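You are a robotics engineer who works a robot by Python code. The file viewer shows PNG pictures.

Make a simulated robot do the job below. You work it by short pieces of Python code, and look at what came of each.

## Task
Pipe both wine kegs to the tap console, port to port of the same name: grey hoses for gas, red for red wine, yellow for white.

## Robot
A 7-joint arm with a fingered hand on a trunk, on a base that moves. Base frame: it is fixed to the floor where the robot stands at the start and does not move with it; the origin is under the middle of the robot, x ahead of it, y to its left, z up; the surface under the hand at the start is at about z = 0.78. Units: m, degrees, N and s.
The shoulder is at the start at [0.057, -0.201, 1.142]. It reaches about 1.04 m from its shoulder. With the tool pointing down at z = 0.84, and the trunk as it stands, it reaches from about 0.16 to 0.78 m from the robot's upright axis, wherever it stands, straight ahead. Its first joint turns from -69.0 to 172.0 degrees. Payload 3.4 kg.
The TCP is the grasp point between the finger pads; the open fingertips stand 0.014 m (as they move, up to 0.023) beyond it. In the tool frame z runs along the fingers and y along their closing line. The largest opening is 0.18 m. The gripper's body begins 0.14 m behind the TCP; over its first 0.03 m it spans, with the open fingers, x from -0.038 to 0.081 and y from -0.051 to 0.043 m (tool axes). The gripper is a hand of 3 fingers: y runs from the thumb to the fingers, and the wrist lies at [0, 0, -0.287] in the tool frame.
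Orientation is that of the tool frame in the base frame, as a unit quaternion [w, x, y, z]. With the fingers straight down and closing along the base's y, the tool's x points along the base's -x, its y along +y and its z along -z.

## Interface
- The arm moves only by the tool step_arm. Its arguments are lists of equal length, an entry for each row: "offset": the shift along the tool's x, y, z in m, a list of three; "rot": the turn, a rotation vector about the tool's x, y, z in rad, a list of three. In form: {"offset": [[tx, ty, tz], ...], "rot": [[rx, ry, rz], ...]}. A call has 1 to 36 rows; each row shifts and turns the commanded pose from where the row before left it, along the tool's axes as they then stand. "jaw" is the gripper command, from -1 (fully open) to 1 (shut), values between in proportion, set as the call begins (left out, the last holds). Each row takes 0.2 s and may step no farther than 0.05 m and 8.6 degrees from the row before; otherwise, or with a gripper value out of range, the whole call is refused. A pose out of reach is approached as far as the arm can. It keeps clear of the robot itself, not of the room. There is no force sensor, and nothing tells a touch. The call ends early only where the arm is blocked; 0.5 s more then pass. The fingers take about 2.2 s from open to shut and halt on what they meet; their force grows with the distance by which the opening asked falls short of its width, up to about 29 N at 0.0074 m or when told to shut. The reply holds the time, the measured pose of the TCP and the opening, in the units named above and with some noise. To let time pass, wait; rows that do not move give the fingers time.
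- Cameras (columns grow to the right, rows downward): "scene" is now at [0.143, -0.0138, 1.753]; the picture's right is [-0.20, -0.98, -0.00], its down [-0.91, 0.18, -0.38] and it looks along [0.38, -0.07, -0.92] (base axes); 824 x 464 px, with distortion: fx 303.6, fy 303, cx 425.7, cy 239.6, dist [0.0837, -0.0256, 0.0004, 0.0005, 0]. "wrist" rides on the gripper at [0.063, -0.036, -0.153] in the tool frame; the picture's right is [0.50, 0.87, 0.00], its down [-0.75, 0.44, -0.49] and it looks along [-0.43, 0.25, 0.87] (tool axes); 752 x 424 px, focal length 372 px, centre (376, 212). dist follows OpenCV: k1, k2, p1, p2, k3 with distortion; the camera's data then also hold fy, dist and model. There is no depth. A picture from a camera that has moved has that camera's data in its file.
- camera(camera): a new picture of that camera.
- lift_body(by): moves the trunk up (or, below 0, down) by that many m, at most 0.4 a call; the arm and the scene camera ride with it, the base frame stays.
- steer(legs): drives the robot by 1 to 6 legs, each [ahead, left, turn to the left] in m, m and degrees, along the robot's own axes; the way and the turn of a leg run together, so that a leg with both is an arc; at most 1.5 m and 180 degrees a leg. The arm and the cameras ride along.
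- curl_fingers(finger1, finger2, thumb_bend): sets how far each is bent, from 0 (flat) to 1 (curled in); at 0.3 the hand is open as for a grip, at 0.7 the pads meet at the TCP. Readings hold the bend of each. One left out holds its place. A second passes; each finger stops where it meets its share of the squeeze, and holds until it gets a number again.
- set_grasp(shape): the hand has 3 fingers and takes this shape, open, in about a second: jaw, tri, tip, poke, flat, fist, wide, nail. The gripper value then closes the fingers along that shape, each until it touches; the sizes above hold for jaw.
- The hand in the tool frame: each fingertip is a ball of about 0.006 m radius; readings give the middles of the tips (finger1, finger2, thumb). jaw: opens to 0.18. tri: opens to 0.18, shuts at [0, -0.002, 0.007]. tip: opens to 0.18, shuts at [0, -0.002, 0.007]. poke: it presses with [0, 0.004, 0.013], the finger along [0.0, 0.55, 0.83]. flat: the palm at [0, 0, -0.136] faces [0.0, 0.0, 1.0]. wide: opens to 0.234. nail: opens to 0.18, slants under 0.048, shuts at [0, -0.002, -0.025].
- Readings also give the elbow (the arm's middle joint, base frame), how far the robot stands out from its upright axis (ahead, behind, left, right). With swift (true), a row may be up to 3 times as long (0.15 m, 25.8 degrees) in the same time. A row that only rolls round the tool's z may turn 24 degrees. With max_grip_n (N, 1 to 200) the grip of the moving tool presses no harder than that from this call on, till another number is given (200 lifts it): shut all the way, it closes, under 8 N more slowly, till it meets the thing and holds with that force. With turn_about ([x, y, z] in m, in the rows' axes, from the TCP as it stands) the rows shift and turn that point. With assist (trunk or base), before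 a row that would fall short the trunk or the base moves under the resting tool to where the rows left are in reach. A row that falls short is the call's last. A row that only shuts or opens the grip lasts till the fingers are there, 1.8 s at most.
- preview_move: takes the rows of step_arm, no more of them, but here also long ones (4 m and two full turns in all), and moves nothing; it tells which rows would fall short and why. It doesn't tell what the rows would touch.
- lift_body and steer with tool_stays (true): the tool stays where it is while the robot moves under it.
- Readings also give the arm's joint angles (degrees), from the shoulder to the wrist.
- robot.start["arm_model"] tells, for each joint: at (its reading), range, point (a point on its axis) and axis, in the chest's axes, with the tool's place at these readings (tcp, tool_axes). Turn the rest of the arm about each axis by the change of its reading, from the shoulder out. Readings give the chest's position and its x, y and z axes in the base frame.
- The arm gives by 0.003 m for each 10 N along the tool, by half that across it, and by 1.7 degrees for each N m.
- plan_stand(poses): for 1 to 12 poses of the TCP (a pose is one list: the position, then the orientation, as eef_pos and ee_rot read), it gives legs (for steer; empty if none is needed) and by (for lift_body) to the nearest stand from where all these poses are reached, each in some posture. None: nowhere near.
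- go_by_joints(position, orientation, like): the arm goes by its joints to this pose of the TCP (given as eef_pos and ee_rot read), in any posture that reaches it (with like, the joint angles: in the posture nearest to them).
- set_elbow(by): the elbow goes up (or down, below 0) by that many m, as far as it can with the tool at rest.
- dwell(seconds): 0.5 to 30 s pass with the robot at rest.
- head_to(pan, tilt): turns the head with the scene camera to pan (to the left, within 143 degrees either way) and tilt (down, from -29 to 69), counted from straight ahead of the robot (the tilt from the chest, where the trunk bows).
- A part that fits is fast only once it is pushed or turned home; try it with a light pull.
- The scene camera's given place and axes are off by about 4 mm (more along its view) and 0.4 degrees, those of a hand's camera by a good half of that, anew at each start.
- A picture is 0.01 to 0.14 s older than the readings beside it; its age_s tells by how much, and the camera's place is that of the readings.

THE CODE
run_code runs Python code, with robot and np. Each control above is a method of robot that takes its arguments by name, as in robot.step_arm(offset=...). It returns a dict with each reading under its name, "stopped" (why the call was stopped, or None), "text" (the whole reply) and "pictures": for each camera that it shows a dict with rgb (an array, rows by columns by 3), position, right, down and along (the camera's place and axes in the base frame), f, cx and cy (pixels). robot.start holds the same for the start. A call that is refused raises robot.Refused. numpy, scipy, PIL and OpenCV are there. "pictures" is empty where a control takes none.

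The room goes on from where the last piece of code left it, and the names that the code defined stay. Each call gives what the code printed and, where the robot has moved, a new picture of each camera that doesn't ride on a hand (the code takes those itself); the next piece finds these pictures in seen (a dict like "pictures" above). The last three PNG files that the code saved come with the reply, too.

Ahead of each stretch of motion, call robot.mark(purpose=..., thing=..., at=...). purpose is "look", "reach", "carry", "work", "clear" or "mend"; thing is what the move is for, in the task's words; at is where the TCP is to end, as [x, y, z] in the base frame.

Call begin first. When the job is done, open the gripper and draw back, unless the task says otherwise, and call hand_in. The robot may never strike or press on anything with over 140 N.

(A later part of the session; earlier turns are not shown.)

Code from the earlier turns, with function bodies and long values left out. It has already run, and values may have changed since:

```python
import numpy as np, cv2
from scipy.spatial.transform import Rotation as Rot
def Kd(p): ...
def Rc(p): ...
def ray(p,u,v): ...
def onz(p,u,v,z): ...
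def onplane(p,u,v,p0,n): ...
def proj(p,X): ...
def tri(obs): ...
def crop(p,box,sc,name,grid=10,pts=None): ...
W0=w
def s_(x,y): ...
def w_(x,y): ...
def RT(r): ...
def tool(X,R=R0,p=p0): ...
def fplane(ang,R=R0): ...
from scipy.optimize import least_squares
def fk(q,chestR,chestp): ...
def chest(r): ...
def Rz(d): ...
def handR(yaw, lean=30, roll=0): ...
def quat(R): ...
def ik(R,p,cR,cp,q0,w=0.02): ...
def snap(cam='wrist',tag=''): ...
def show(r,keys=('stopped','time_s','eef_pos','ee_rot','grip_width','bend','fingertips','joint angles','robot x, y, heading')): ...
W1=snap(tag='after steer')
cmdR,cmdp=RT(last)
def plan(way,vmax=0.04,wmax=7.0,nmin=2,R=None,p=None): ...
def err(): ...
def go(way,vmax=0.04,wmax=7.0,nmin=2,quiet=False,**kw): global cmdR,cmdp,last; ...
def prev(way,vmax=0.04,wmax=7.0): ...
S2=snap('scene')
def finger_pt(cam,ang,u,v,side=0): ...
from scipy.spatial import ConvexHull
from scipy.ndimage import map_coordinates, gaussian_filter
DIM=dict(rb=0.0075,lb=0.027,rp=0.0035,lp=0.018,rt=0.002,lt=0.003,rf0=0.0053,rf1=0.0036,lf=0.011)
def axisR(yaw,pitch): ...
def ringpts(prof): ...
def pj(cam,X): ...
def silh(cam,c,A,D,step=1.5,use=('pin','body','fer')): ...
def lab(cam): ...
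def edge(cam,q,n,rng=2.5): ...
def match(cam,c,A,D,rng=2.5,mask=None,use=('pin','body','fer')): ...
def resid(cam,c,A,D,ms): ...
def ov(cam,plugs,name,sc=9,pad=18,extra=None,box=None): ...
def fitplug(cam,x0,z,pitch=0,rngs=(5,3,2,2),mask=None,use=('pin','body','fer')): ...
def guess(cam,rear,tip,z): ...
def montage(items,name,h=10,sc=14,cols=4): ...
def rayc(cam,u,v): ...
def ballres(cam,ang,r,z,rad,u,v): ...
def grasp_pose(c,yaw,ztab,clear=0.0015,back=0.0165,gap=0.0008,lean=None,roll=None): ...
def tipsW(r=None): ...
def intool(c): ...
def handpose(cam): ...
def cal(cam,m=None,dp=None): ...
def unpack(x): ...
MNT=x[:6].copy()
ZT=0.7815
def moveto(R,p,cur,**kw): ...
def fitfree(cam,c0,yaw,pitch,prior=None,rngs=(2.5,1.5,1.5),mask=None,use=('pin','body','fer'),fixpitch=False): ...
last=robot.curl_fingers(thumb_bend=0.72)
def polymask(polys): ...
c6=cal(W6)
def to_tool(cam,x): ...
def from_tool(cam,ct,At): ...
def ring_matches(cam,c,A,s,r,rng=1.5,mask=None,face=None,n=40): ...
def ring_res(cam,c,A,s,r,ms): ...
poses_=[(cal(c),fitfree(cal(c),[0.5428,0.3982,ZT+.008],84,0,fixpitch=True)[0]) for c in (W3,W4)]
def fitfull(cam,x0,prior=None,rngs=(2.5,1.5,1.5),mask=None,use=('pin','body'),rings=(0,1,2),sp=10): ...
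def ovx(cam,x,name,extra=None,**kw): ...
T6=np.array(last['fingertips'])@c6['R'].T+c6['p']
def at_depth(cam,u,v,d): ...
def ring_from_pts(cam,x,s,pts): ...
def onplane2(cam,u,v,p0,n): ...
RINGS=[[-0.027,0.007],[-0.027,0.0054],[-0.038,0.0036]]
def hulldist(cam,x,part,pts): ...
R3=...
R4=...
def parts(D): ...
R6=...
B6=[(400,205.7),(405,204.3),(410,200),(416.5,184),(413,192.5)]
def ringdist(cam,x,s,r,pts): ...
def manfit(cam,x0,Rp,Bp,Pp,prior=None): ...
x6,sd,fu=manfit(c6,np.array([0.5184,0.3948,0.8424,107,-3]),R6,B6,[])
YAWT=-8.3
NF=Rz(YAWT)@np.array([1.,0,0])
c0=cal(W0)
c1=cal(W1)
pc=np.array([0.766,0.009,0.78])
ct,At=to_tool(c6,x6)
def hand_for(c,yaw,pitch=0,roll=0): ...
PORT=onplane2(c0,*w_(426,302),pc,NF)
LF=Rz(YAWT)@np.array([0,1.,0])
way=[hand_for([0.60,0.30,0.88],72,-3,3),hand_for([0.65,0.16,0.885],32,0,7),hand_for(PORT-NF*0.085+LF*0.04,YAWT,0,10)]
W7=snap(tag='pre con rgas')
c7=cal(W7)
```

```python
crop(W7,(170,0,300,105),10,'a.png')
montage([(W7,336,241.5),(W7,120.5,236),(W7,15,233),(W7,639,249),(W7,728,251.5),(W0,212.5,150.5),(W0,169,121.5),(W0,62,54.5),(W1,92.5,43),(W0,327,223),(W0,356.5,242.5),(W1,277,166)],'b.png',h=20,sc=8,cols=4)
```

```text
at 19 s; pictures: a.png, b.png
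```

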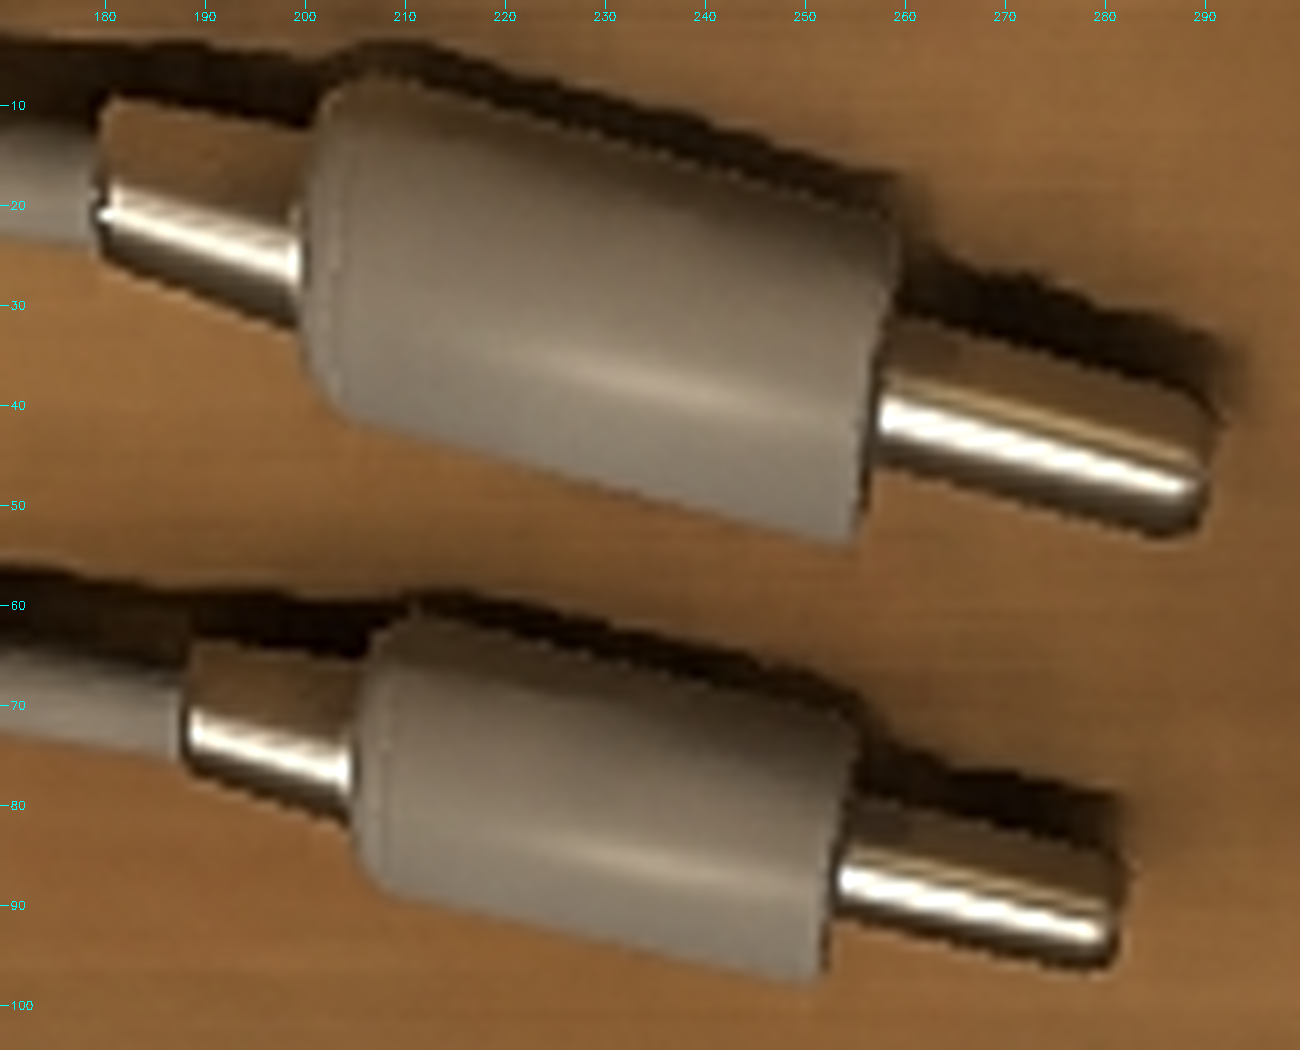

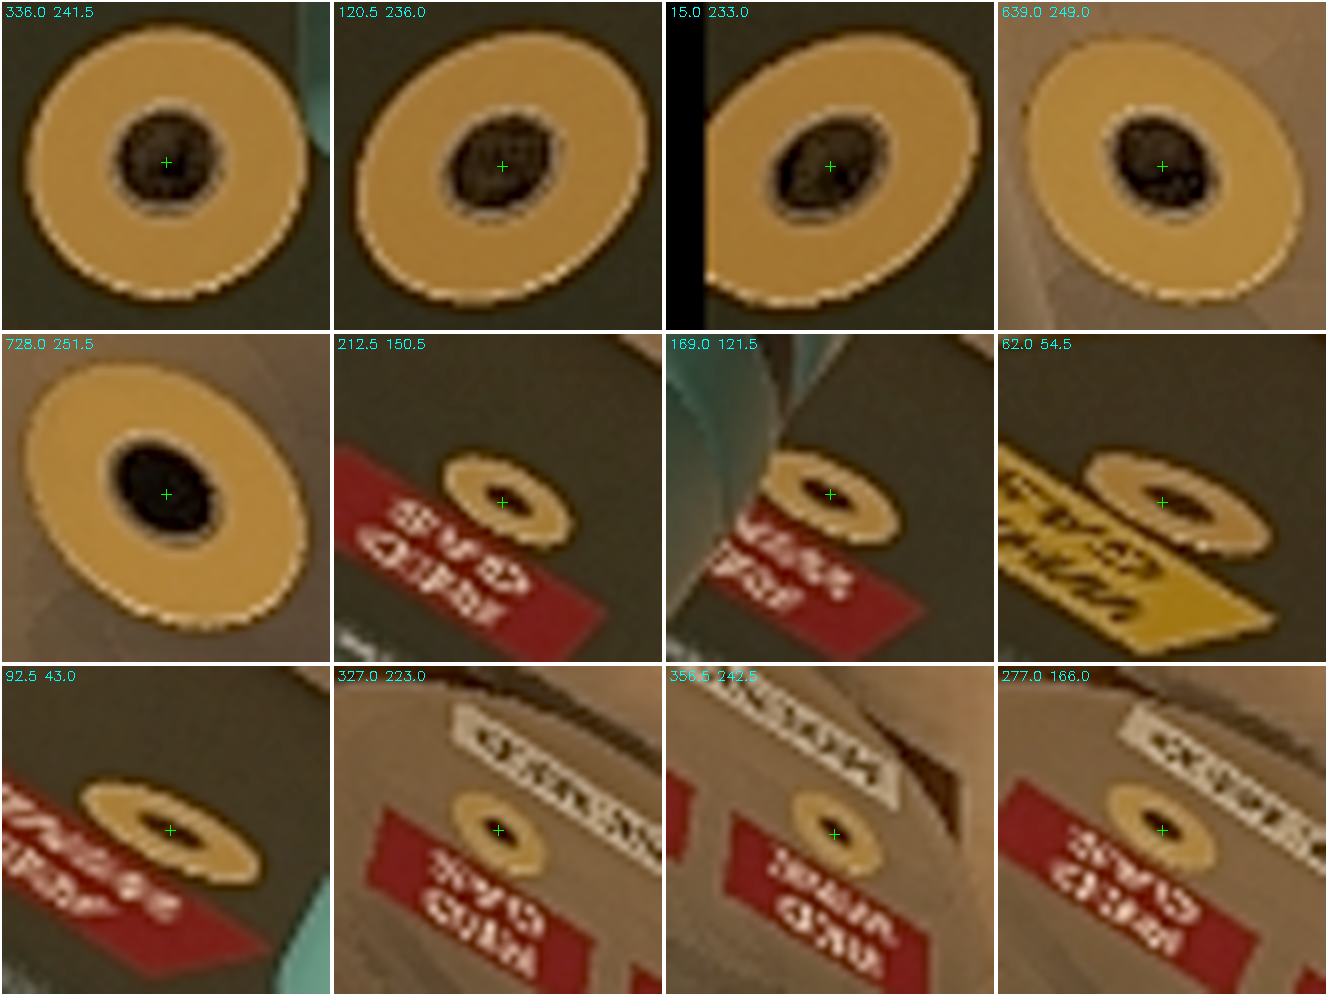

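```python
def parts(D):
    c=0.0003
    return {'pin':[(0,D['rp']),(D['lp']-D['lt'],D['rp']),(D['lp'],D['rp']-D['lt'])],
            'body':[(-D['lb'],D['r0']),(-D['lb']+0.0007,D['rb']-0.0005),(-D['lb']+0.0022,D['rb']),(-c,D['rb']),(0,D['rb']-c)],
            'fer':[(-D['lb']-D['lf'],D['rf1']),(-D['lb'],D['rf0'])]}
def ringsof(D): return [[-D['lb'],D['r0']],[-D['lb'],D['rf0']],[-D['lb']-D['lf'],D['rf1']]]
def hulldist(cam,x,part,pts,D=None):
    if not len(pts): return np.zeros(0)
    uv=pj(cam,ringpts(parts(D or DIM)[part])@axisR(x[3],x[4]).T+x[:3]); h=ConvexHull(uv)
    return (h.equations@np.c_[np.array(pts),np.ones(len(pts))].T).max(0)
SB=[(204,41.7),(229.5,48.2),(254,54.1),(255.3,52.5),(259.3,24.5),(258,20),(229.5,12.5),(208.5,6.7),(202,9),(200.3,19.5),(199.8,32.5),(201.7,39)]
SP=[(258.5,46.5),(272,50),(285.5,53.3),(289,52),(290.5,46.5),(291,41.5),(287.5,38.5),(260.5,31)]
SF=[(198,32),(181,25.6),(179,19.5),(180.5,9.3),(199,12.4)]
old=[(c,x) for c,x in poses_]
# silhouette edge points found earlier in W3, W4
DIM.update(lt=0.001,lp=0.0166,lb=0.028,r0=0.0068,rf0=0.005,rf1=0.0035,lf=0.0105,rp=0.0037)
EP=[]
for c,x in old:
    x=fitfree(c,x[:3],x[3],0,fixpitch=True,use=('pin','body'))[0]
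    ms=match(c,x[:3],axisR(x[3],0),DIM,1.5,None,('pin','body'))
    EP.append({k:[m[4] for m in ms if m[0]==k] for k in('pin','body')})
kk=['lb','rp','lp','lt','r0','rf0','rf1','lf']; Dk=np.array([DIM[k] for k in kk])*1000
g7=guess(c7,(200,22),(290.5,46),ZT+.008)
y0=np.r_[Dk,old[0][1][:3]*1000,84,0,old[1][1][:3]*1000,84,0,g7[0]*1000,g7[1]*1000,(ZT+.008)*1000,g7[2],0]
def xs(y,i): v=y[8+5*i:13+5*i]; return np.r_[v[:3]/1000,v[3:]]
def f(d):
    y=y0+d-10; D=dict(DIM); D.update(zip(kk,y[:8]/1000)); RG=ringsof(D); r=[]
    for i,Rp in enumerate((R3,R4)):
        c=old[i][0]; x=xs(y,i)
        r+=[hulldist(c,x,k,EP[i][k],D)*0.6 for k in('pin','body')]+[ringdist(c,x,*RG[k],Rp[k]) for k in range(3)]+[[x[4]/1.0]]
    x=xs(y,2); r+=[hulldist(c7,x,'body',SB,D),hulldist(c7,x,'pin',SP,D),hulldist(c7,x,'fer',SF,D),[x[4]/1.0]]
    return np.concatenate(r)/0.4
s=least_squares(f,np.full(len(y0),10.),diff_step=1e-3,loss='soft_l1'); y=y0+s.x-10
print(dict(zip(kk,y[:8].round(2)))); print(y[8:].reshape(3,5)); print(np.abs(s.fun).mean())
DIM.update(zip(kk,y[:8]/1000)); RINGS=ringsof(DIM)
ovx(old[1][0],xs(y,1),'a.png',sc=12,pad=10); ovx(c7,xs(y,2),'b.png',sc=10,pad=10)
```

```text
{'lb': np.float64(26.58), 'rp': np.float64(3.77), 'lp': np.float64(16.79), 'lt': np.float64(1.17), 'r0': np.float64(6.58), 'rf0': np.float64(4.56), 'rf1': np.float64(3.44), 'lf': np.float64(9.45)}
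[[542.9959 395.2612 791.9664  84.2732   0.4639]
 [543.7614 394.9389 790.5608  84.1022   0.0384]
 [643.3304 -51.6838 796.9608  62.4635  -0.3626]]
0.589645137079996
at 19 s; pictures: a.png, b.png
```

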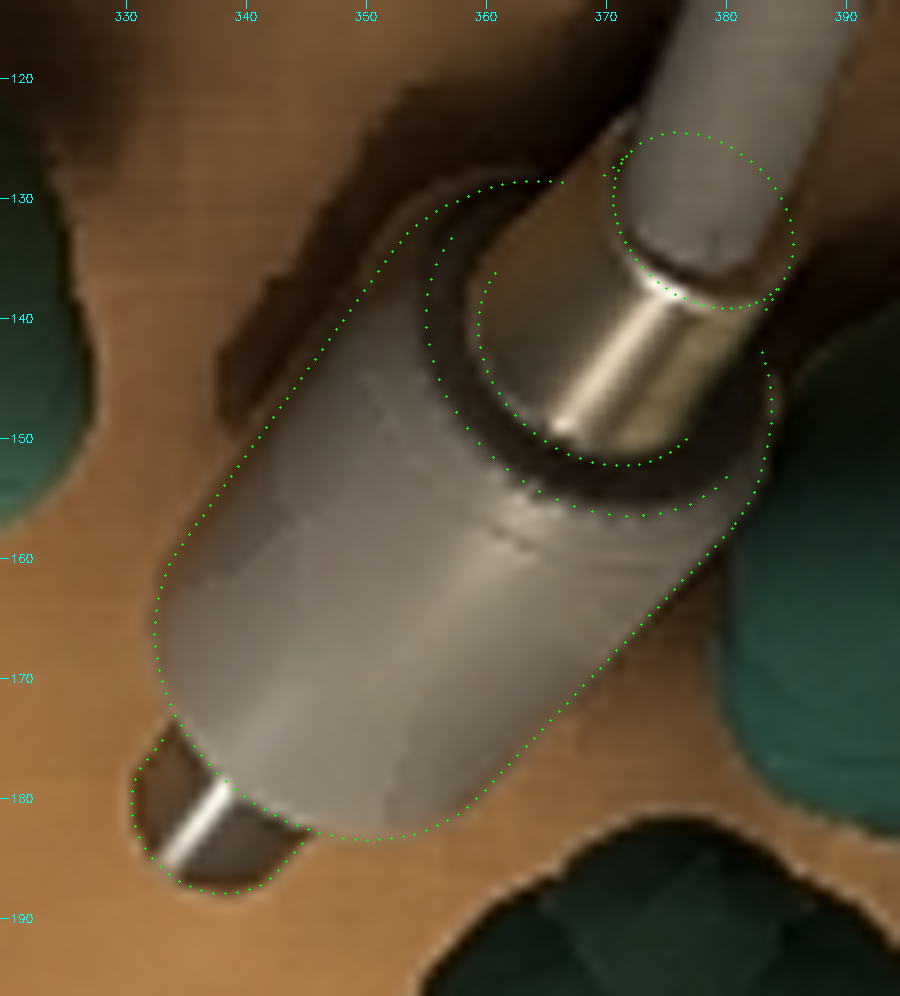

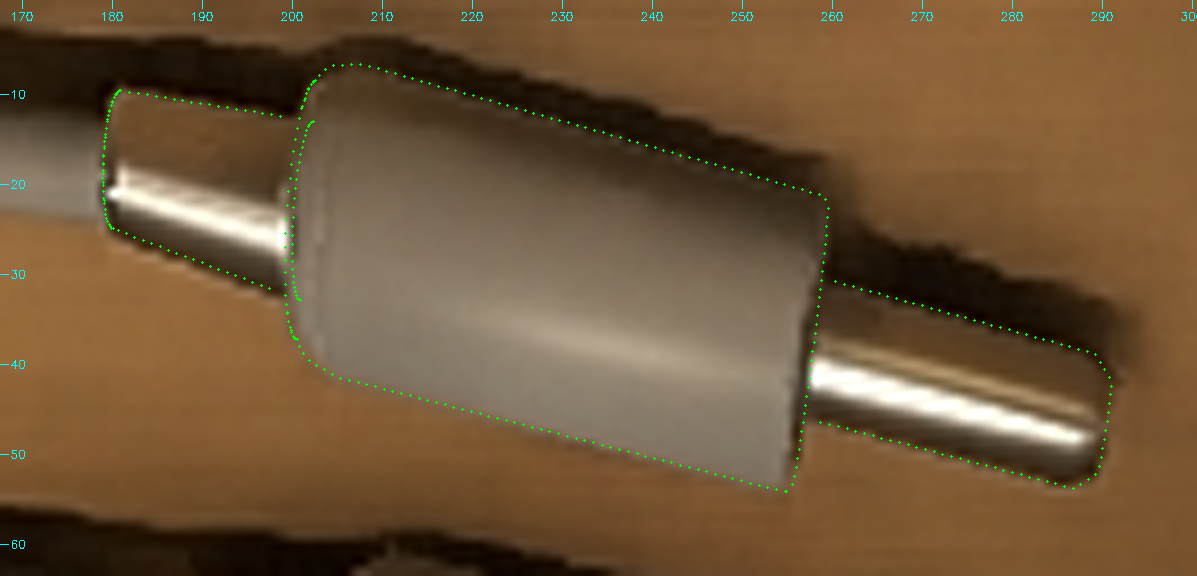

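```python
kk=['lb','rp','lp','lt','r0','rf0','rf1','lf']
SB=[(204,41.7),(229.5,48.2),(254,54.1),(255.3,52.5),(259.3,24.5),(200.3,19.5),(199.8,32.5),(201.7,39)]
y0=np.r_[y,8.0,789.5]
def f(d):
    y=y0+d-10; D=dict(DIM); D.update(zip(kk,y[:8]/1000)); D['rb']=y[23]/1000; RG=ringsof(D); r=[]
    for i,Rp in enumerate((R3,R4)):
        c=old[i][0]; x=xs(y,i)
        r+=[hulldist(c,x,k,EP[i][k],D)*0.5 for k in('pin','body')]+[ringdist(c,x,*RG[k],Rp[k]) for k in range(3)]
    x=xs(y,2); r+=[hulldist(c7,x,'body',SB,D),hulldist(c7,x,'pin',SP,D),hulldist(c7,x,'fer',SF,D)]
    r=np.concatenate(r)/0.4; r=np.sign(r)*np.sqrt(2*(np.sqrt(1+r**2)-1))
    return np.r_[r,y[[12,17,22]]/0.5,(y[[10,15,20]]-y[24])/0.7,(y[24]-789.5)/1.5]
s=least_squares(f,np.full(len(y0),10.),diff_step=1e-3); y=y0+s.x-10
print(dict(zip(kk,y[:8].round(2)))); print(y[8:23].reshape(3,5),y[23:]); print(np.abs(s.fun).mean())
DIM.update(zip(kk,y[:8]/1000)); DIM['rb']=y[23]/1000; RINGS=ringsof(DIM)
ovx(old[1][0],xs(y,1),'a.png',sc=12,pad=10); ovx(c7,xs(y,2),'b.png',sc=10,pad=10)
def ringedges(cam,u,v,rmax,skip=None):
    """outer edge of the gold ring round (u,v): subpixel points"""
    L=cam['lab']; out=[]
    for a in np.arange(48)*np.pi/24:
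        n=np.array([np.cos(a),np.sin(a)]); s=np.arange(0,rmax,0.2); P=np.array([u,v])+s[:,None]*n
        if P.min()<1 or P[:,0].max()>750 or P[:,1].max()>422: continue
        b=map_coordinates(L[...,2],[P[:,1],P[:,0]],order=1)+map_coordinates(L[...,0],[P[:,1],P[:,0]],order=1)
        k0=np.argmax(b>b.max()*0.8); g=b[:-4]-b[4:]
        hi=np.median(b[k0:k0+max(3,int(rmax*0.8))]); g[:k0]=0
        cand=[k for k in range(k0+1,len(g)-1) if g[k]>=g[k-1] and g[k]>=g[k+1] and g[k]>0.5*g.max()]
        if not cand: continue
        k=cand[0]; lo,h2=max(0,k-3),min(len(g),k+4); w_=np.clip(g[lo:h2],0,None)**3
        out.append(np.array([u,v])+n*(s[2:-2][lo:h2]@w_/w_.sum()))
    out=np.array(out)
    for it in range(3):
        (cx,cy),(a,b),th=cv2.fitEllipse(out.astype(np.float32)*10); c_=np.array([cx,cy])/10
        Q=(out-c_)@Rz(th)[:2,:2]; d=(np.hypot(Q[:,0]/a*20,Q[:,1]/b*20)-1)*min(a,b)/20
        keep=np.abs(d)<max(0.35,2.0*np.median(np.abs(d))); out=out[keep]
    return out,c_,(a/10,b/10)
OBS=[]
for cam,items in [(W7,[('c0',336,241.5,23),('c2',120.5,236,24),('k1',639,249,24),('k0',728,251.5,25),('c3',15,233,24)]),(W0,[('c0',212.5,150.5,12),('c1',169,121.5,12),('c3',62,54.5,15),('k1',327,223,10),('k0',356.5,242.5,10)]),(W1,[('c1',92.5,43,15),('k1',277,166,11),('k0',310.5,188,11)])]:
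    for n,u,v,rm in items:
        pts,c_,ax=ringedges(cal(cam),u,v,rm); print(cam['tag'],n,len(pts),c_,np.round(ax,1)); OBS.append((cam,n,pts))
```

```text
{'lb': np.float64(28.03), 'rp': np.float64(3.95), 'lp': np.float64(17.89), 'lt': np.float64(1.41), 'r0': np.float64(6.83), 'rf0': np.float64(4.77), 'rf1': np.float64(3.67), 'lf': np.float64(10.07)}
[[542.2523 401.7561 787.0244  84.5522  -0.0366]
 [542.9731 401.1994 786.7695  84.4028  -0.3877]
 [651.9971 -56.7724 787.9415  62.5161  -0.3622]] [  8.2773 787.3996]
0.4862384993714937
pre con rgas c0 46 [336.1781 241.685 ] [33.7 34.9]
pre con rgas c2 47 [120.4338 236.274 ] [31.  38.8]
pre con rgas k1 45 [639.1689 249.5817] [29.5 37.3]
pre con rgas k0 41 [727.8755 251.7531] [28.3 38.7]
pre con rgas c3 32 [ 14.9184 233.6331] [29.9 40.7]
start c0 46 [213.1255 150.2598] [ 8.1 17. ]
start c1 45 [168.8073 121.948 ] [ 8.2 18.5]
start c3 42 [63.9954 54.7557] [ 8.3 24.1]
start k1 44 [327.1333 223.526 ] [ 7.5 13.3]
start k0 44 [356.7757 242.4352] [ 7.1 13. ]
after steer c1 44 [92.8434 43.4095] [ 7.9 23.8]
after steer k1 43 [276.869  165.6703] [ 7.5 15.2]
after steer k0 46 [310.7196 188.1207] [ 7.2 14.6]
at 19 s; pictures: a.png, b.png
```

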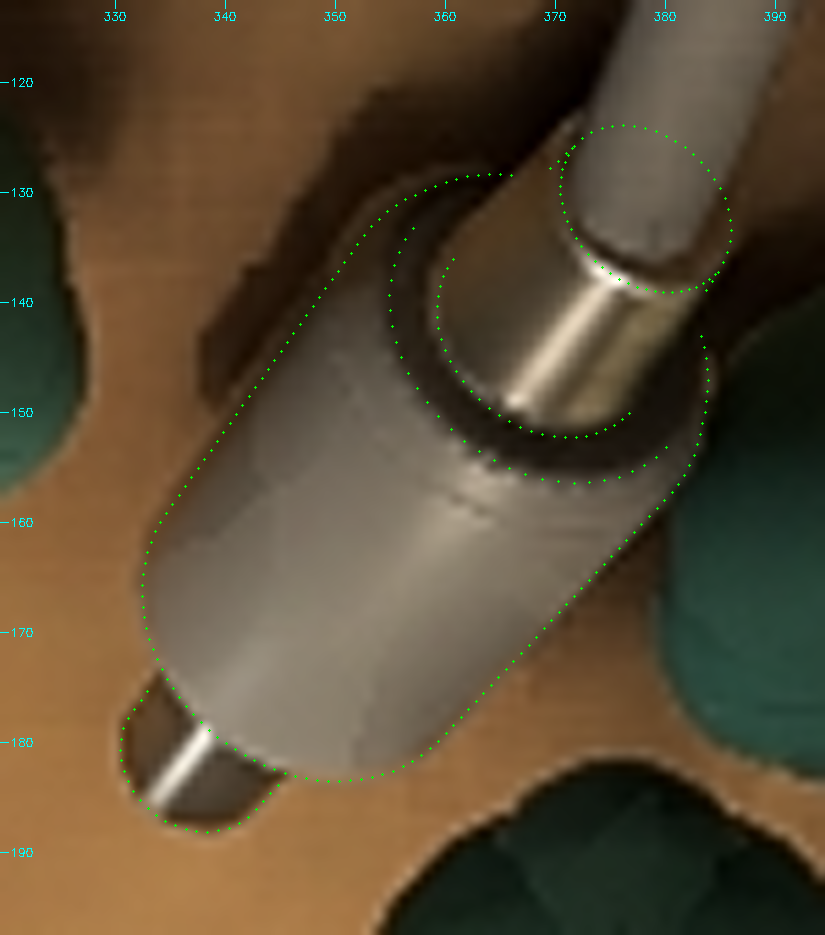

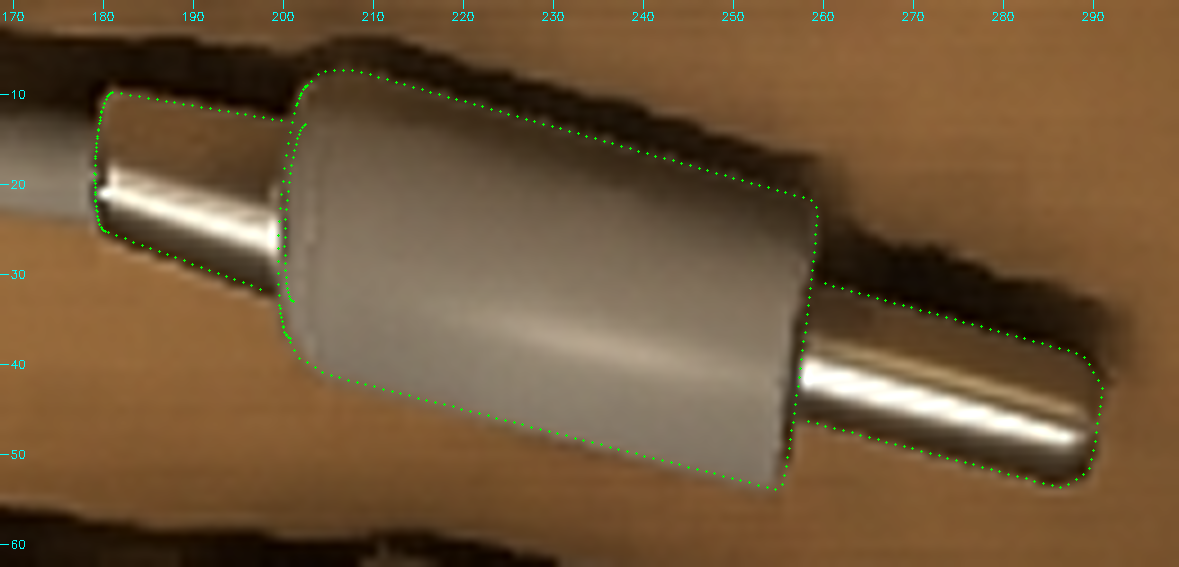

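```python
ZT=0.7795
DIM.update(lb=0.028,lp=0.018,lf=0.010,rp=0.004,rb=0.00825,lt=0.0014); RINGS=ringsof(DIM)
# face parameters: first (leftmost) port xyz, yaw, pitch, spacing
FACE={'c':np.array([0.7597,-0.0339,0.874,-8.3,0,0.078]),'k':np.array([0.7957,0.2508,0.877,-8.3,0,0.065])}
RR=0.0117
def portpos(n,F=None):
    F=(FACE if F is None else F)[n[0]]; A=axisR(F[3],F[4]); return F[:3]-A[:,1]*F[5]*int(n[1]),A
def ringres(cam,P,A,r,pts):
    d=(np.c_[(pts-[cam['cx'],cam['cy']])/cam['f'],np.ones(len(pts))])@cam['M'].T
    t=((P-cam['position'])@A[:,0])/(d@A[:,0]); X=cam['position']+d*t[:,None]-P
    Xr=P+X/np.linalg.norm(X,axis=1)[:,None]*r; tang=np.cross(A[:,0],X)*1e-3
    q=pj(cam,Xr); e=pj(cam,Xr+tang)-q; n=np.c_[e[:,1],-e[:,0]]/np.linalg.norm(e,axis=1)[:,None]
    return ((pts-q)*n).sum(1)
MNT0=MNT.copy(); SM=np.r_[.0005,.0004,.0008,np.radians([.1,.13,.13])]
def portBA(verbose=True):
    global RR,MNT
    cs=[]; 
    for c,n,p in OBS:
        if not any(c is d for d in cs): cs.append(c)
    fk_=list(FACE); nf=len(fk_)
    x0=np.r_[MNT,RR,0,np.concatenate([FACE[k] for k in fk_]),np.concatenate([c.get('dp',np.zeros(6)) for c in cs])]
    def un(x): return {k:x[8+6*i:14+6*i] for i,k in enumerate(fk_)},[x[8+6*nf+6*i:14+6*nf+6*i] for i in range(len(cs))]
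    def f(x):
        F,dps=un(x); cc=[cal(c,x[:6],d) for c,d in zip(cs,dps)]; r=[]
        for c,n,p in OBS:
            i=[c is d for d in cs].index(True); P,A=portpos(n,F); r.append((ringres(cc[i],P,A,x[6],p)+x[7])/0.6)
        r=np.concatenate(r); r=np.sign(r)*np.sqrt(2*(np.sqrt(1+r**2)-1))
        return np.r_[r,(x[:6]-MNT0)/SM,x[7]/0.3,np.concatenate(dps)/np.tile([.0007]*3+[.001]*3,len(cs)),[F[k][4]/1.0 for k in fk_],[(F[k][3]+8.3)/8 for k in fk_],[(F[k][5]-0.07)/0.02 for k in fk_]]
    s=least_squares(f,x0,x_scale='jac'); x=s.x; sd=np.sqrt(np.diag(np.linalg.inv(s.jac.T@s.jac)))
    F,dps=un(x); FACE.update(F); RR=x[6]; MNT=x[:6].copy()
    for c,d in zip(cs,dps): c['dp']=d.copy()
    if verbose:
        print('mount',x[:3]*1000,np.degrees(x[3:6]),'ring',RR,x[7],'res',np.abs(s.fun).mean())
        for i,k in enumerate(fk_): print(k,F[k],'sd',sd[8+6*i:14+6*i])
        print('last dp',dps[-1]*1000)
portBA()
c7=cal(W7)
R7=[[(389,168),(391,176),(397,180.3),(404,181.8),(411,180),(416.5,174.5),(418,167)],[(395.5,174),(403.5,177.7),(411,175.3)],[(397.3,161.5),(401,166),(405.5,167.3),(411,165.3),(414,160.5)]]
B7=[(401,205.2),(405,204.3),(410,200.8),(413,195.5),(415.3,189),(417,184),(389,159.5),(395,154.3)]
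T7=np.array(last['fingertips'])@c7['R'].T+c7['p']
def pinchprior(T,i=0,j=2):
    def pr(y):
        B=(T-y[:3])@axisR(y[3],y[4])*1000; m=(B[i]+B[j])/2
        return [m[1]/0.7,m[2]/1.5,(B[i,0]-B[j,0])/2.0]
    return pr
for pr in (None,pinchprior(T7)):
    x7,sd,fu=manfit(c7,from_tool(c7,ct,At),R7,B7,[],prior=pr); print(x7,sd,fu.round(1)); print((T7-x7[:3])@axisR(*x7[3:])*1000)
ovx(c7,x7,'a.png',pad=15,sc=12)
```

```text
mount [-0.0357 -0.3176 -1.5657] [0.0882 0.0137 0.0365] ring 0.012395037926827664 -0.18581905404239976 res 0.43957577166245887
c [ 0.7566 -0.0318  0.8752 -8.1109 -0.5158  0.0771] sd [0.0009 0.001  0.001  0.127  0.5153 0.0002]
k [ 0.7983  0.2525  0.8752 -8.3544 -0.4434  0.0659] sd [0.0011 0.0011 0.001  0.187  0.5136 0.0002]
last dp [-0.5548  0.3723  0.111   0.1847  0.3356 -0.117 ]
[ 0.682   0.0184  0.8685 -8.2759 -2.2864] [1.2488 0.1673 0.5256 0.3228 0.3709] [-1.8  0.  -1.1 -1.1 -1.1 -1.  -0.4 -1.  -0.7  0.4  0.5  1.7  2.   1.   0.5  1.1  1.4  0.6 -0.6 -0.4 -0.4  0.3  2.1]
[[-19.4366  12.6713  -1.793 ]
 [-11.1125 -10.8496   7.8271]
 [-19.9713 -11.6717   1.3474]]
[ 0.6822  0.0184  0.8684 -8.2603 -2.2689] [1.1687 0.1667 0.4917 0.32   0.3682] [-1.7  0.1 -1.1 -1.1 -1.1 -1.  -0.4 -0.9 -0.7  0.4  0.5  1.7  2.   1.   0.5  1.2  1.4  0.6 -0.6 -0.4 -0.4  0.4  2.2  0.7 -0.1  0.3]
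[[-19.6274  12.6478  -1.7127]
 [-11.3069 -10.8755   7.9045]
 [-20.1679 -11.6951   1.4275]]
at 19 s; pictures: a.png
```

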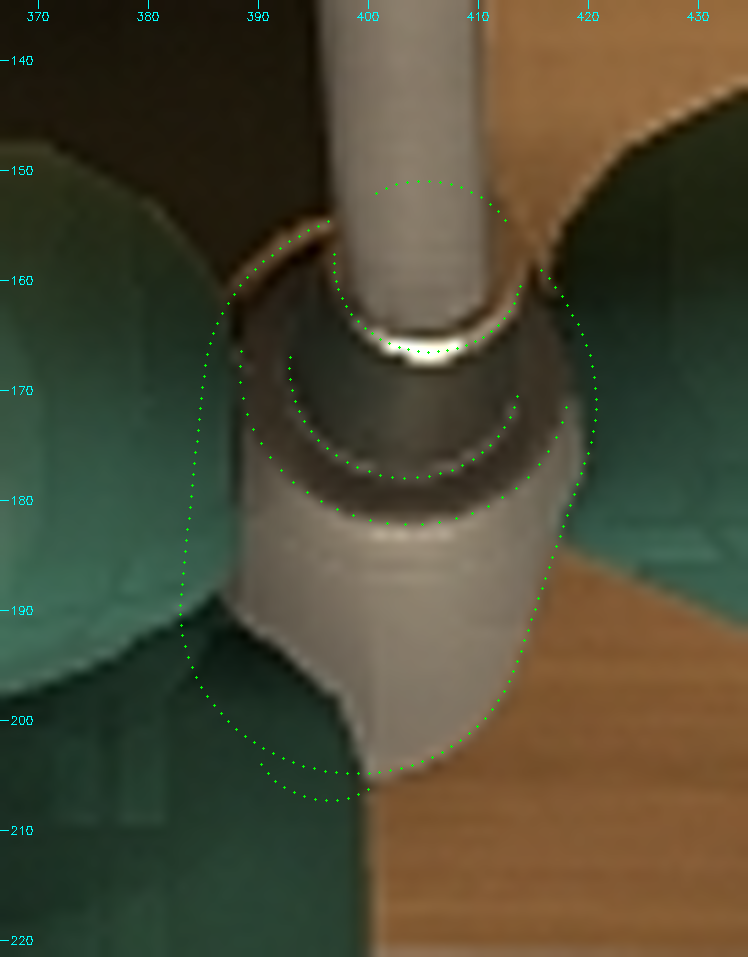

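```python
FACE['c'][4]=0; FACE['k'][4]=0
def isgold(cam,q):
    u,v=int(round(q[0])),int(round(q[1])); r,g,b=cam['rgb'][v,u].astype(float)+1
    return 0.62<g/r<0.86 and b/r<0.47 and r>70
def ringmatch(cam,n,rng):
    P,A=portpos(n); out=[]
    if (P-cam['position'])@cam['along']<0.05: return np.zeros((0,2))
    c0=pj(cam,P)[0]
    for a in np.arange(48)*np.pi/24:
        q=pj(cam,P+A@np.array([0,np.cos(a),np.sin(a)])*RR)[0]; nn=(q-c0)/np.linalg.norm(q-c0)
        if not(8<q[0]<743 and 8<q[1]<415): continue
        e=edge(cam,q,nn,rng)
        if e is None: continue
        if isgold(cam,e-nn*1.8) and isgold(cam,e-nn*3): 
            o=e+nn*2.2; rr,gg,bb=cam['rgb'][int(round(o[1])),int(round(o[0]))].astype(float)+1
            if gg<rr*1.12 and (not isgold(cam,o) or rr<0.8*cam['rgb'][int(round((e-nn*2)[1])),int(round((e-nn*2)[0])),0]): out.append(e)
    return np.array(out).reshape(-1,2)
def locate(W,names,rngs=(6,3,2,1.5),add=True):
    dp=np.zeros(6)
    for rng in rngs:
        c=cal(W,dp=dp); M={n:ringmatch(c,n,rng) for n in names}; M={n:m for n,m in M.items() if len(m)>=8}
        if not M: print('no ring seen'); return cal(W)
        def f(d):
            c=cal(W,dp=d); r=np.concatenate([ringres(c,*portpos(n),RR,m)-0.18 for n,m in M.items()])/0.6
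            return np.r_[np.sign(r)*np.sqrt(np.log1p(r**2)),d/([.001]*3+[.001]*3)]
        s=least_squares(f,dp,x_scale=1e-3); dp=s.x
    W['dp']=dp; c=cal(W)
    print('rings',{n:len(m) for n,m in M.items()},'dp',(dp*1000).round(2),'res',np.abs(s.fun).mean().round(2))
    if add:
        for n,m in M.items():
            if len(m)>=20: OBS.append((W,n,m))
    c['ringpts']=np.vstack(list(M.values())); return c
def offport(cam,x,n):
    P,A=portpos(n); tip=x[:3]+axisR(x[3],x[4])[:,0]*DIM['lp']
    print('tip from port (in, left, up) mm',((tip-P)@A*1000).round(1),'yaw,pitch off',round(x[3]-FACE[n[0]][3],1),round(x[4],1))
    return (tip-P)@A
def aim(n,gap,roll=10,dl=0,dz=0):
    P,A=portpos(n); return hand_for(P-A[:,0]*(gap+DIM['lp'])+A[:,1]*dl+[0,0,dz],FACE[n[0]][3],0,roll)
ct,At=to_tool(c7,x7)
cur=(c7['R'],c7['p'])
def rel(R,p,cur): return (R@cur[0].T@cmdR, cmdp+(np.array(p)-cur[1]))
ROLLI=0
go([rel(*aim('c0',0.035,0,dl=0.006),cur),rel(*aim('c0',0.012,0),cur)],vmax=0.018)
W8=snap(tag='near c0'); c8=locate(W8,['c0','c1','c2','c3','k0','k1'])
x8=from_tool(c8,ct,At); offport(c8,x8,'c0')
crop(W8,(0,0,752,424),2,'a.png',grid=50,pts=np.vstack([pj(c8,portpos('c0')[0]),c8['ringpts']]))
ovx(c8,x8,'b.png',pad=25,sc=12)
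```

```text
rows 6 t 20.6 pos [0.7004, -0.0363, 0.882] err mm,deg [-0.77  0.18 -0.7 ] [-0.16  0.07  0.19] q [87.1, 48.7, -95.7, 132.2, 32.9, -88.4, 33.7] w 0.0089
rings {'c0': 13, 'c2': 48, 'k1': 13} dp [ 0.78 -0.19 -0.44  0.86 -0.14  0.12] res 0.26
tip from port (in, left, up) mm [-11.    0.3  -0.3] yaw,pitch off 0.0 0.1
at 21 s; pictures: scene, a.png, b.png
```

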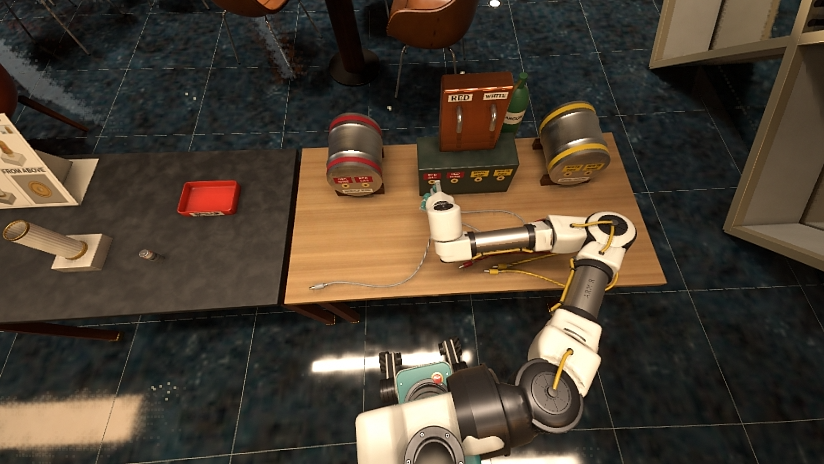

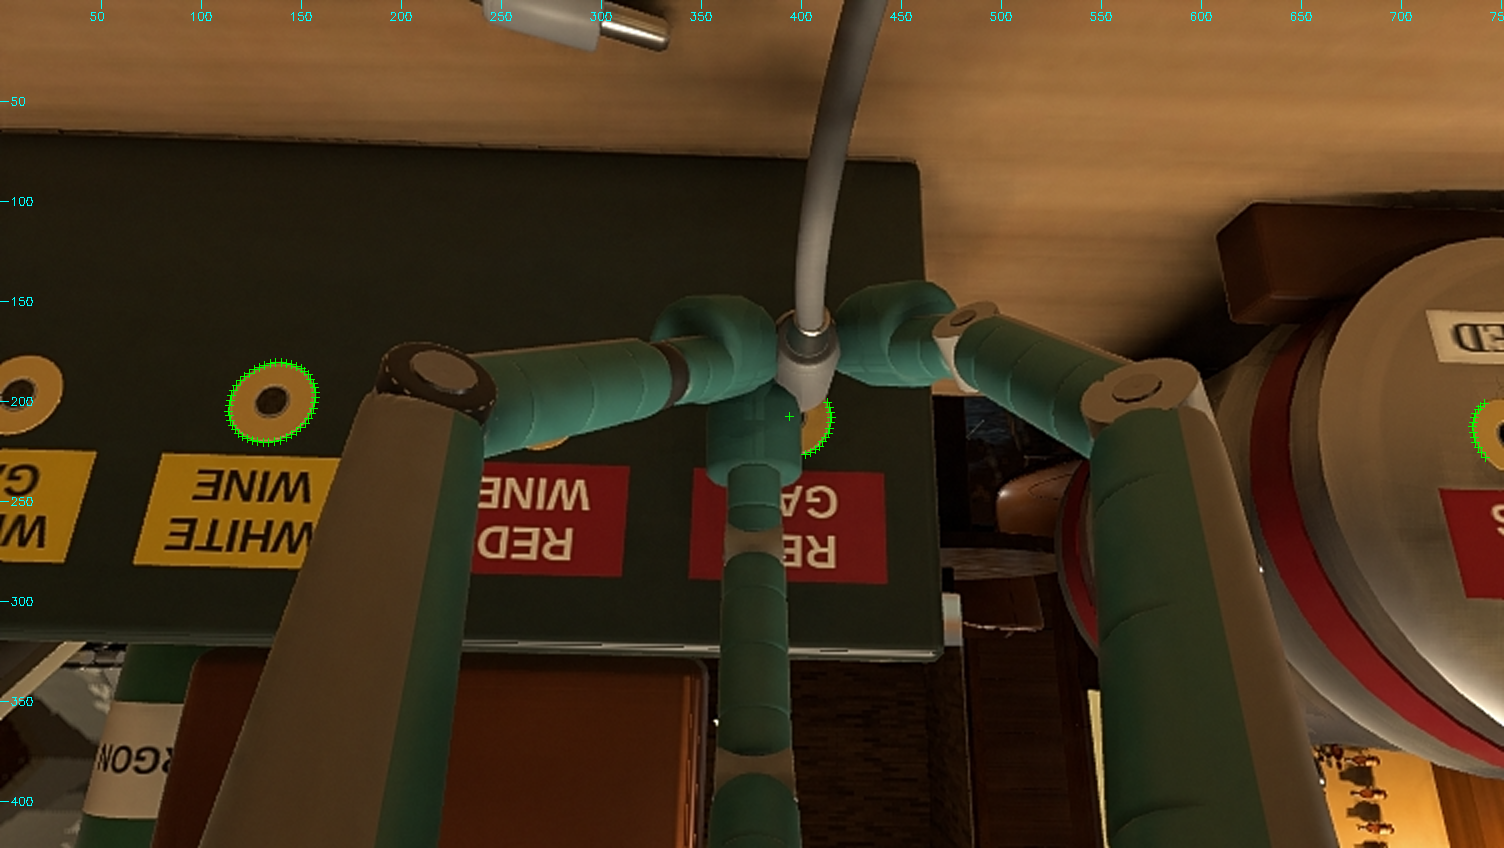

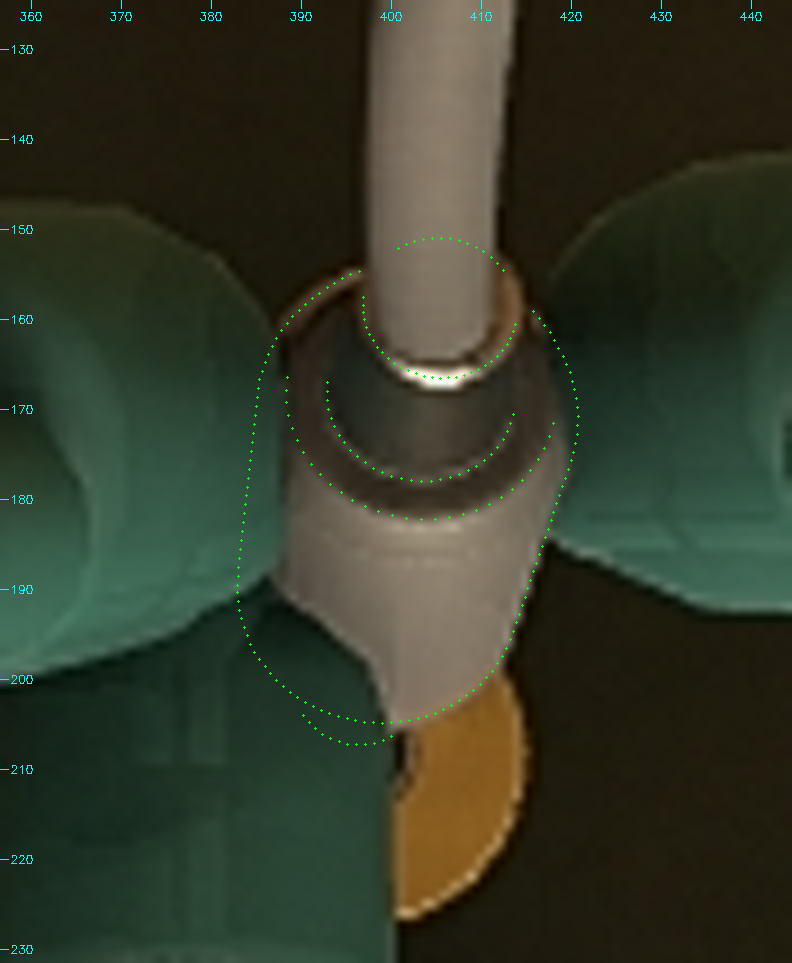

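```python
P,A=portpos('c0')
robot.mark(purpose='work',thing='grey hose plug into the console RED GAS port',at=aim('c0',-0.018,0)[1].tolist())
go([(cmdR,cmdp+A@np.array([0.019,-0.0003,0.0003]))],vmax=0.005)
show(last)
W9=snap(tag='half c0'); c9=locate(W9,['c0','c1','c2','c3'],add=False)
x9=from_tool(c9,ct,At); offport(c9,x9,'c0')
ovx(c9,x9,'b.png',pad=25,sc=12)
```

```text
rows 6 t 22.0 pos [0.7175, -0.0389, 0.8824] err mm,deg [-2.43  0.56 -0.6 ] [-0.11  0.04  0.06] q [87.2, 48.4, -95.1, 129.4, 33.5, -86.4, 31.8] w 0.0089
{'stopped': None, 'time_s': 22.0, 'eef_pos': [0.7175, -0.0389, 0.8824], 'ee_rot': [0.362, 0.291, 0.883, 0.062], 'grip_width': 0.0089, 'bend': [0.63, 0.68, 0.7], 'fingertips': [[0.0125, 0.0201, 0.0102], [-0.0089, 0.0063, 0.0087], [0.0005, 0.0009, 0.0074]], 'joint angles': [87.2, 48.4, -95.1, 129.4, 33.5, -86.4, 31.8], 'robot x, y, heading': [0.0577, 0.1174, -0.1]}
rings {'c0': 14, 'c2': 48} dp [ 0.69 -0.27 -0.37 -0.16 -0.04  0.24] res 0.26
tip from port (in, left, up) mm [ 6.  -0.5 -0.5] yaw,pitch off 0.0 0.1
at 22 s; pictures: scene, b.png
```

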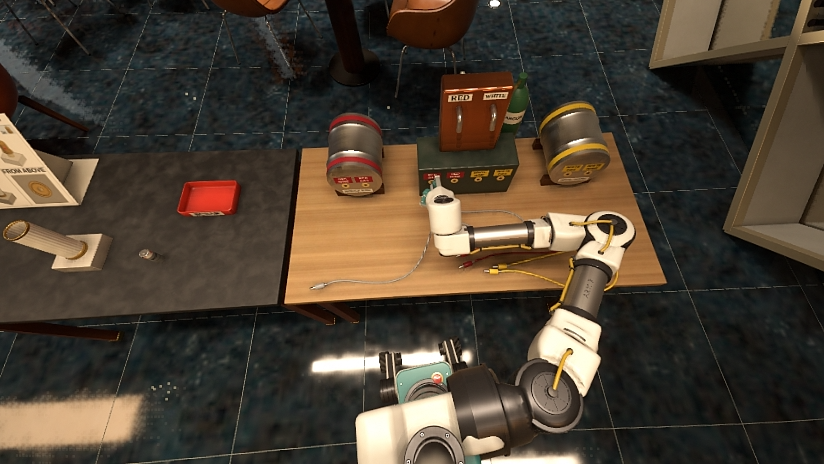

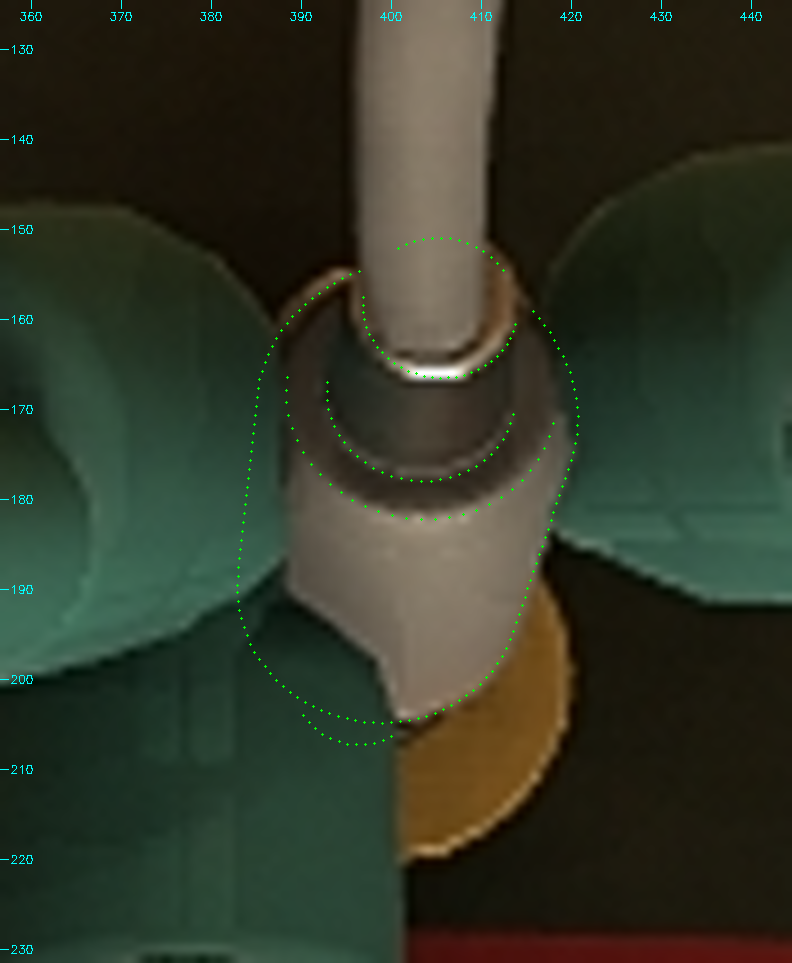

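```python
go([(cmdR,cmdp+A@np.array([0.017,0.0002,0.0]))],vmax=0.005)
show(last)
W10=snap(tag='home c0'); c10=locate(W10,['c0','c1','c2','c3'],add=False)
x10=from_tool(c10,ct,At); offport(c10,x10,'c0')
ovx(c10,np.r_[P,FACE['c'][3],0],'b.png',pad=25,sc=12)
```

```text
rows 6 t 23.7 pos [0.735, -0.0428, 0.8823] err mm,deg [-1.79 -1.14 -0.7 ] [-0.07  0.04 -0.04] q [88.0, 47.8, -95.6, 126.3, 34.1, -84.2, 30.6] w 0.0032
{'stopped': None, 'time_s': 23.7, 'eef_pos': [0.735, -0.0428, 0.8823], 'ee_rot': [0.362, 0.292, 0.883, 0.062], 'grip_width': 0.0032, 'bend': [0.68, 0.68, 0.7], 'fingertips': [[-0.0015, 0.0235, 0.0061], [-0.0079, 0.0075, 0.0081], [-0.0005, 0.0061, 0.0047]], 'joint angles': [88.0, 47.8, -95.6, 126.3, 34.1, -84.2, 30.6], 'robot x, y, heading': [0.0576, 0.1173, -0.1]}
rings {'c2': 47} dp [ 0.93 -0.44  0.34 -0.06 -0.09  0.26] res 0.28
tip from port (in, left, up) mm [23.9 -2.2  1.3] yaw,pitch off -0.1 0.2
at 24 s; pictures: scene, b.png
```

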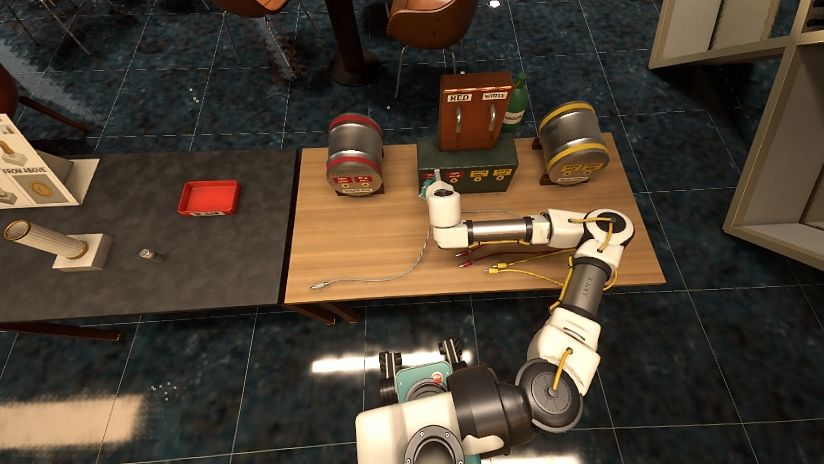

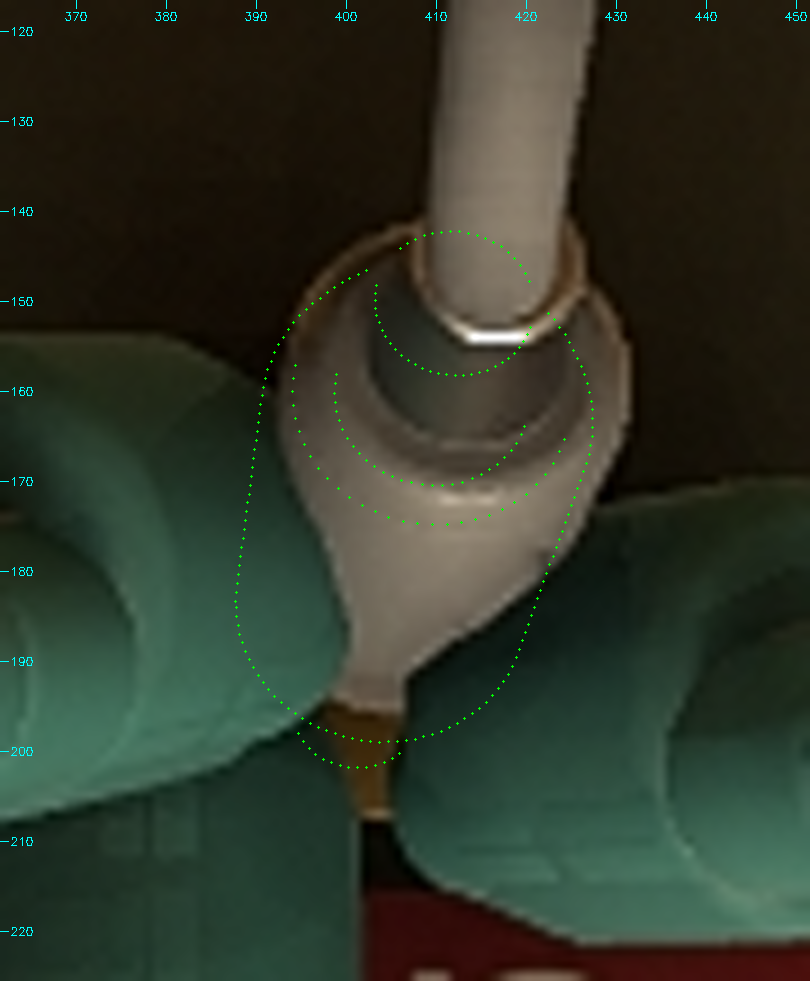

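```python
ringuv=lambda cam,n: pj(cam,portpos(n)[0]+np.array([[0,np.cos(a),np.sin(a)] for a in np.arange(60)*np.pi/30])@portpos(n)[1].T*RR)
crop(W10,(0,0,752,424),2,'a.png',grid=50,pts=np.vstack([ringuv(c10,n)[::5] for n in('c0','c1','c2','c3')]))
Rq=[[(398,160),(403,167),(412,170.3),(420,168.5),(427,161)],[(402.3,157),(406,163.7),(413,166.3),(421,163.5),(425,156)],[(407.3,146),(411,152),(416.5,154.3),(423,152),(426.5,145)]]
Bq=[(400,194.8),(405,195.5),(393,162),(397,148),(406,141.8),(431.5,158),(428,172),(424,179)]
xq,sd,fu=manfit(c10,np.r_[P,-8.2,0],Rq,Bq,[]); print(xq,sd,fu.round(1)); offport(c10,xq,'c0')
T10=np.array(last['fingertips'])@c10['R'].T+c10['p']; print((T10-xq[:3])@axisR(*xq[3:])*1000)
ovx(c10,xq,'b.png',pad=15,sc=12,extra=ringuv(c10,'c0'))
```

```text
[ 0.7523 -0.0306  0.875  -9.2492 -0.4819] [1.0079 0.1892 0.3949 0.3763 0.3481] [ 0.4  0.2 -0.9 -2.7 -3.2 -0.   0.4  0.  -0.4  1.7  0.7  0.7  1.6  0.8  2.   1.1  0.  -1.1  0.2 -0.3  0.4  1.5 -0.7]
tip from port (in, left, up) mm [13.6  0.2 -0.4] yaw,pitch off -1.1 -0.5
[[ -1.7244   4.9519  12.3514]
 [ -1.4764 -12.1768   9.6117]
 [ -9.0547 -10.0325   7.1114]]
at 24 s; pictures: a.png, b.png
```

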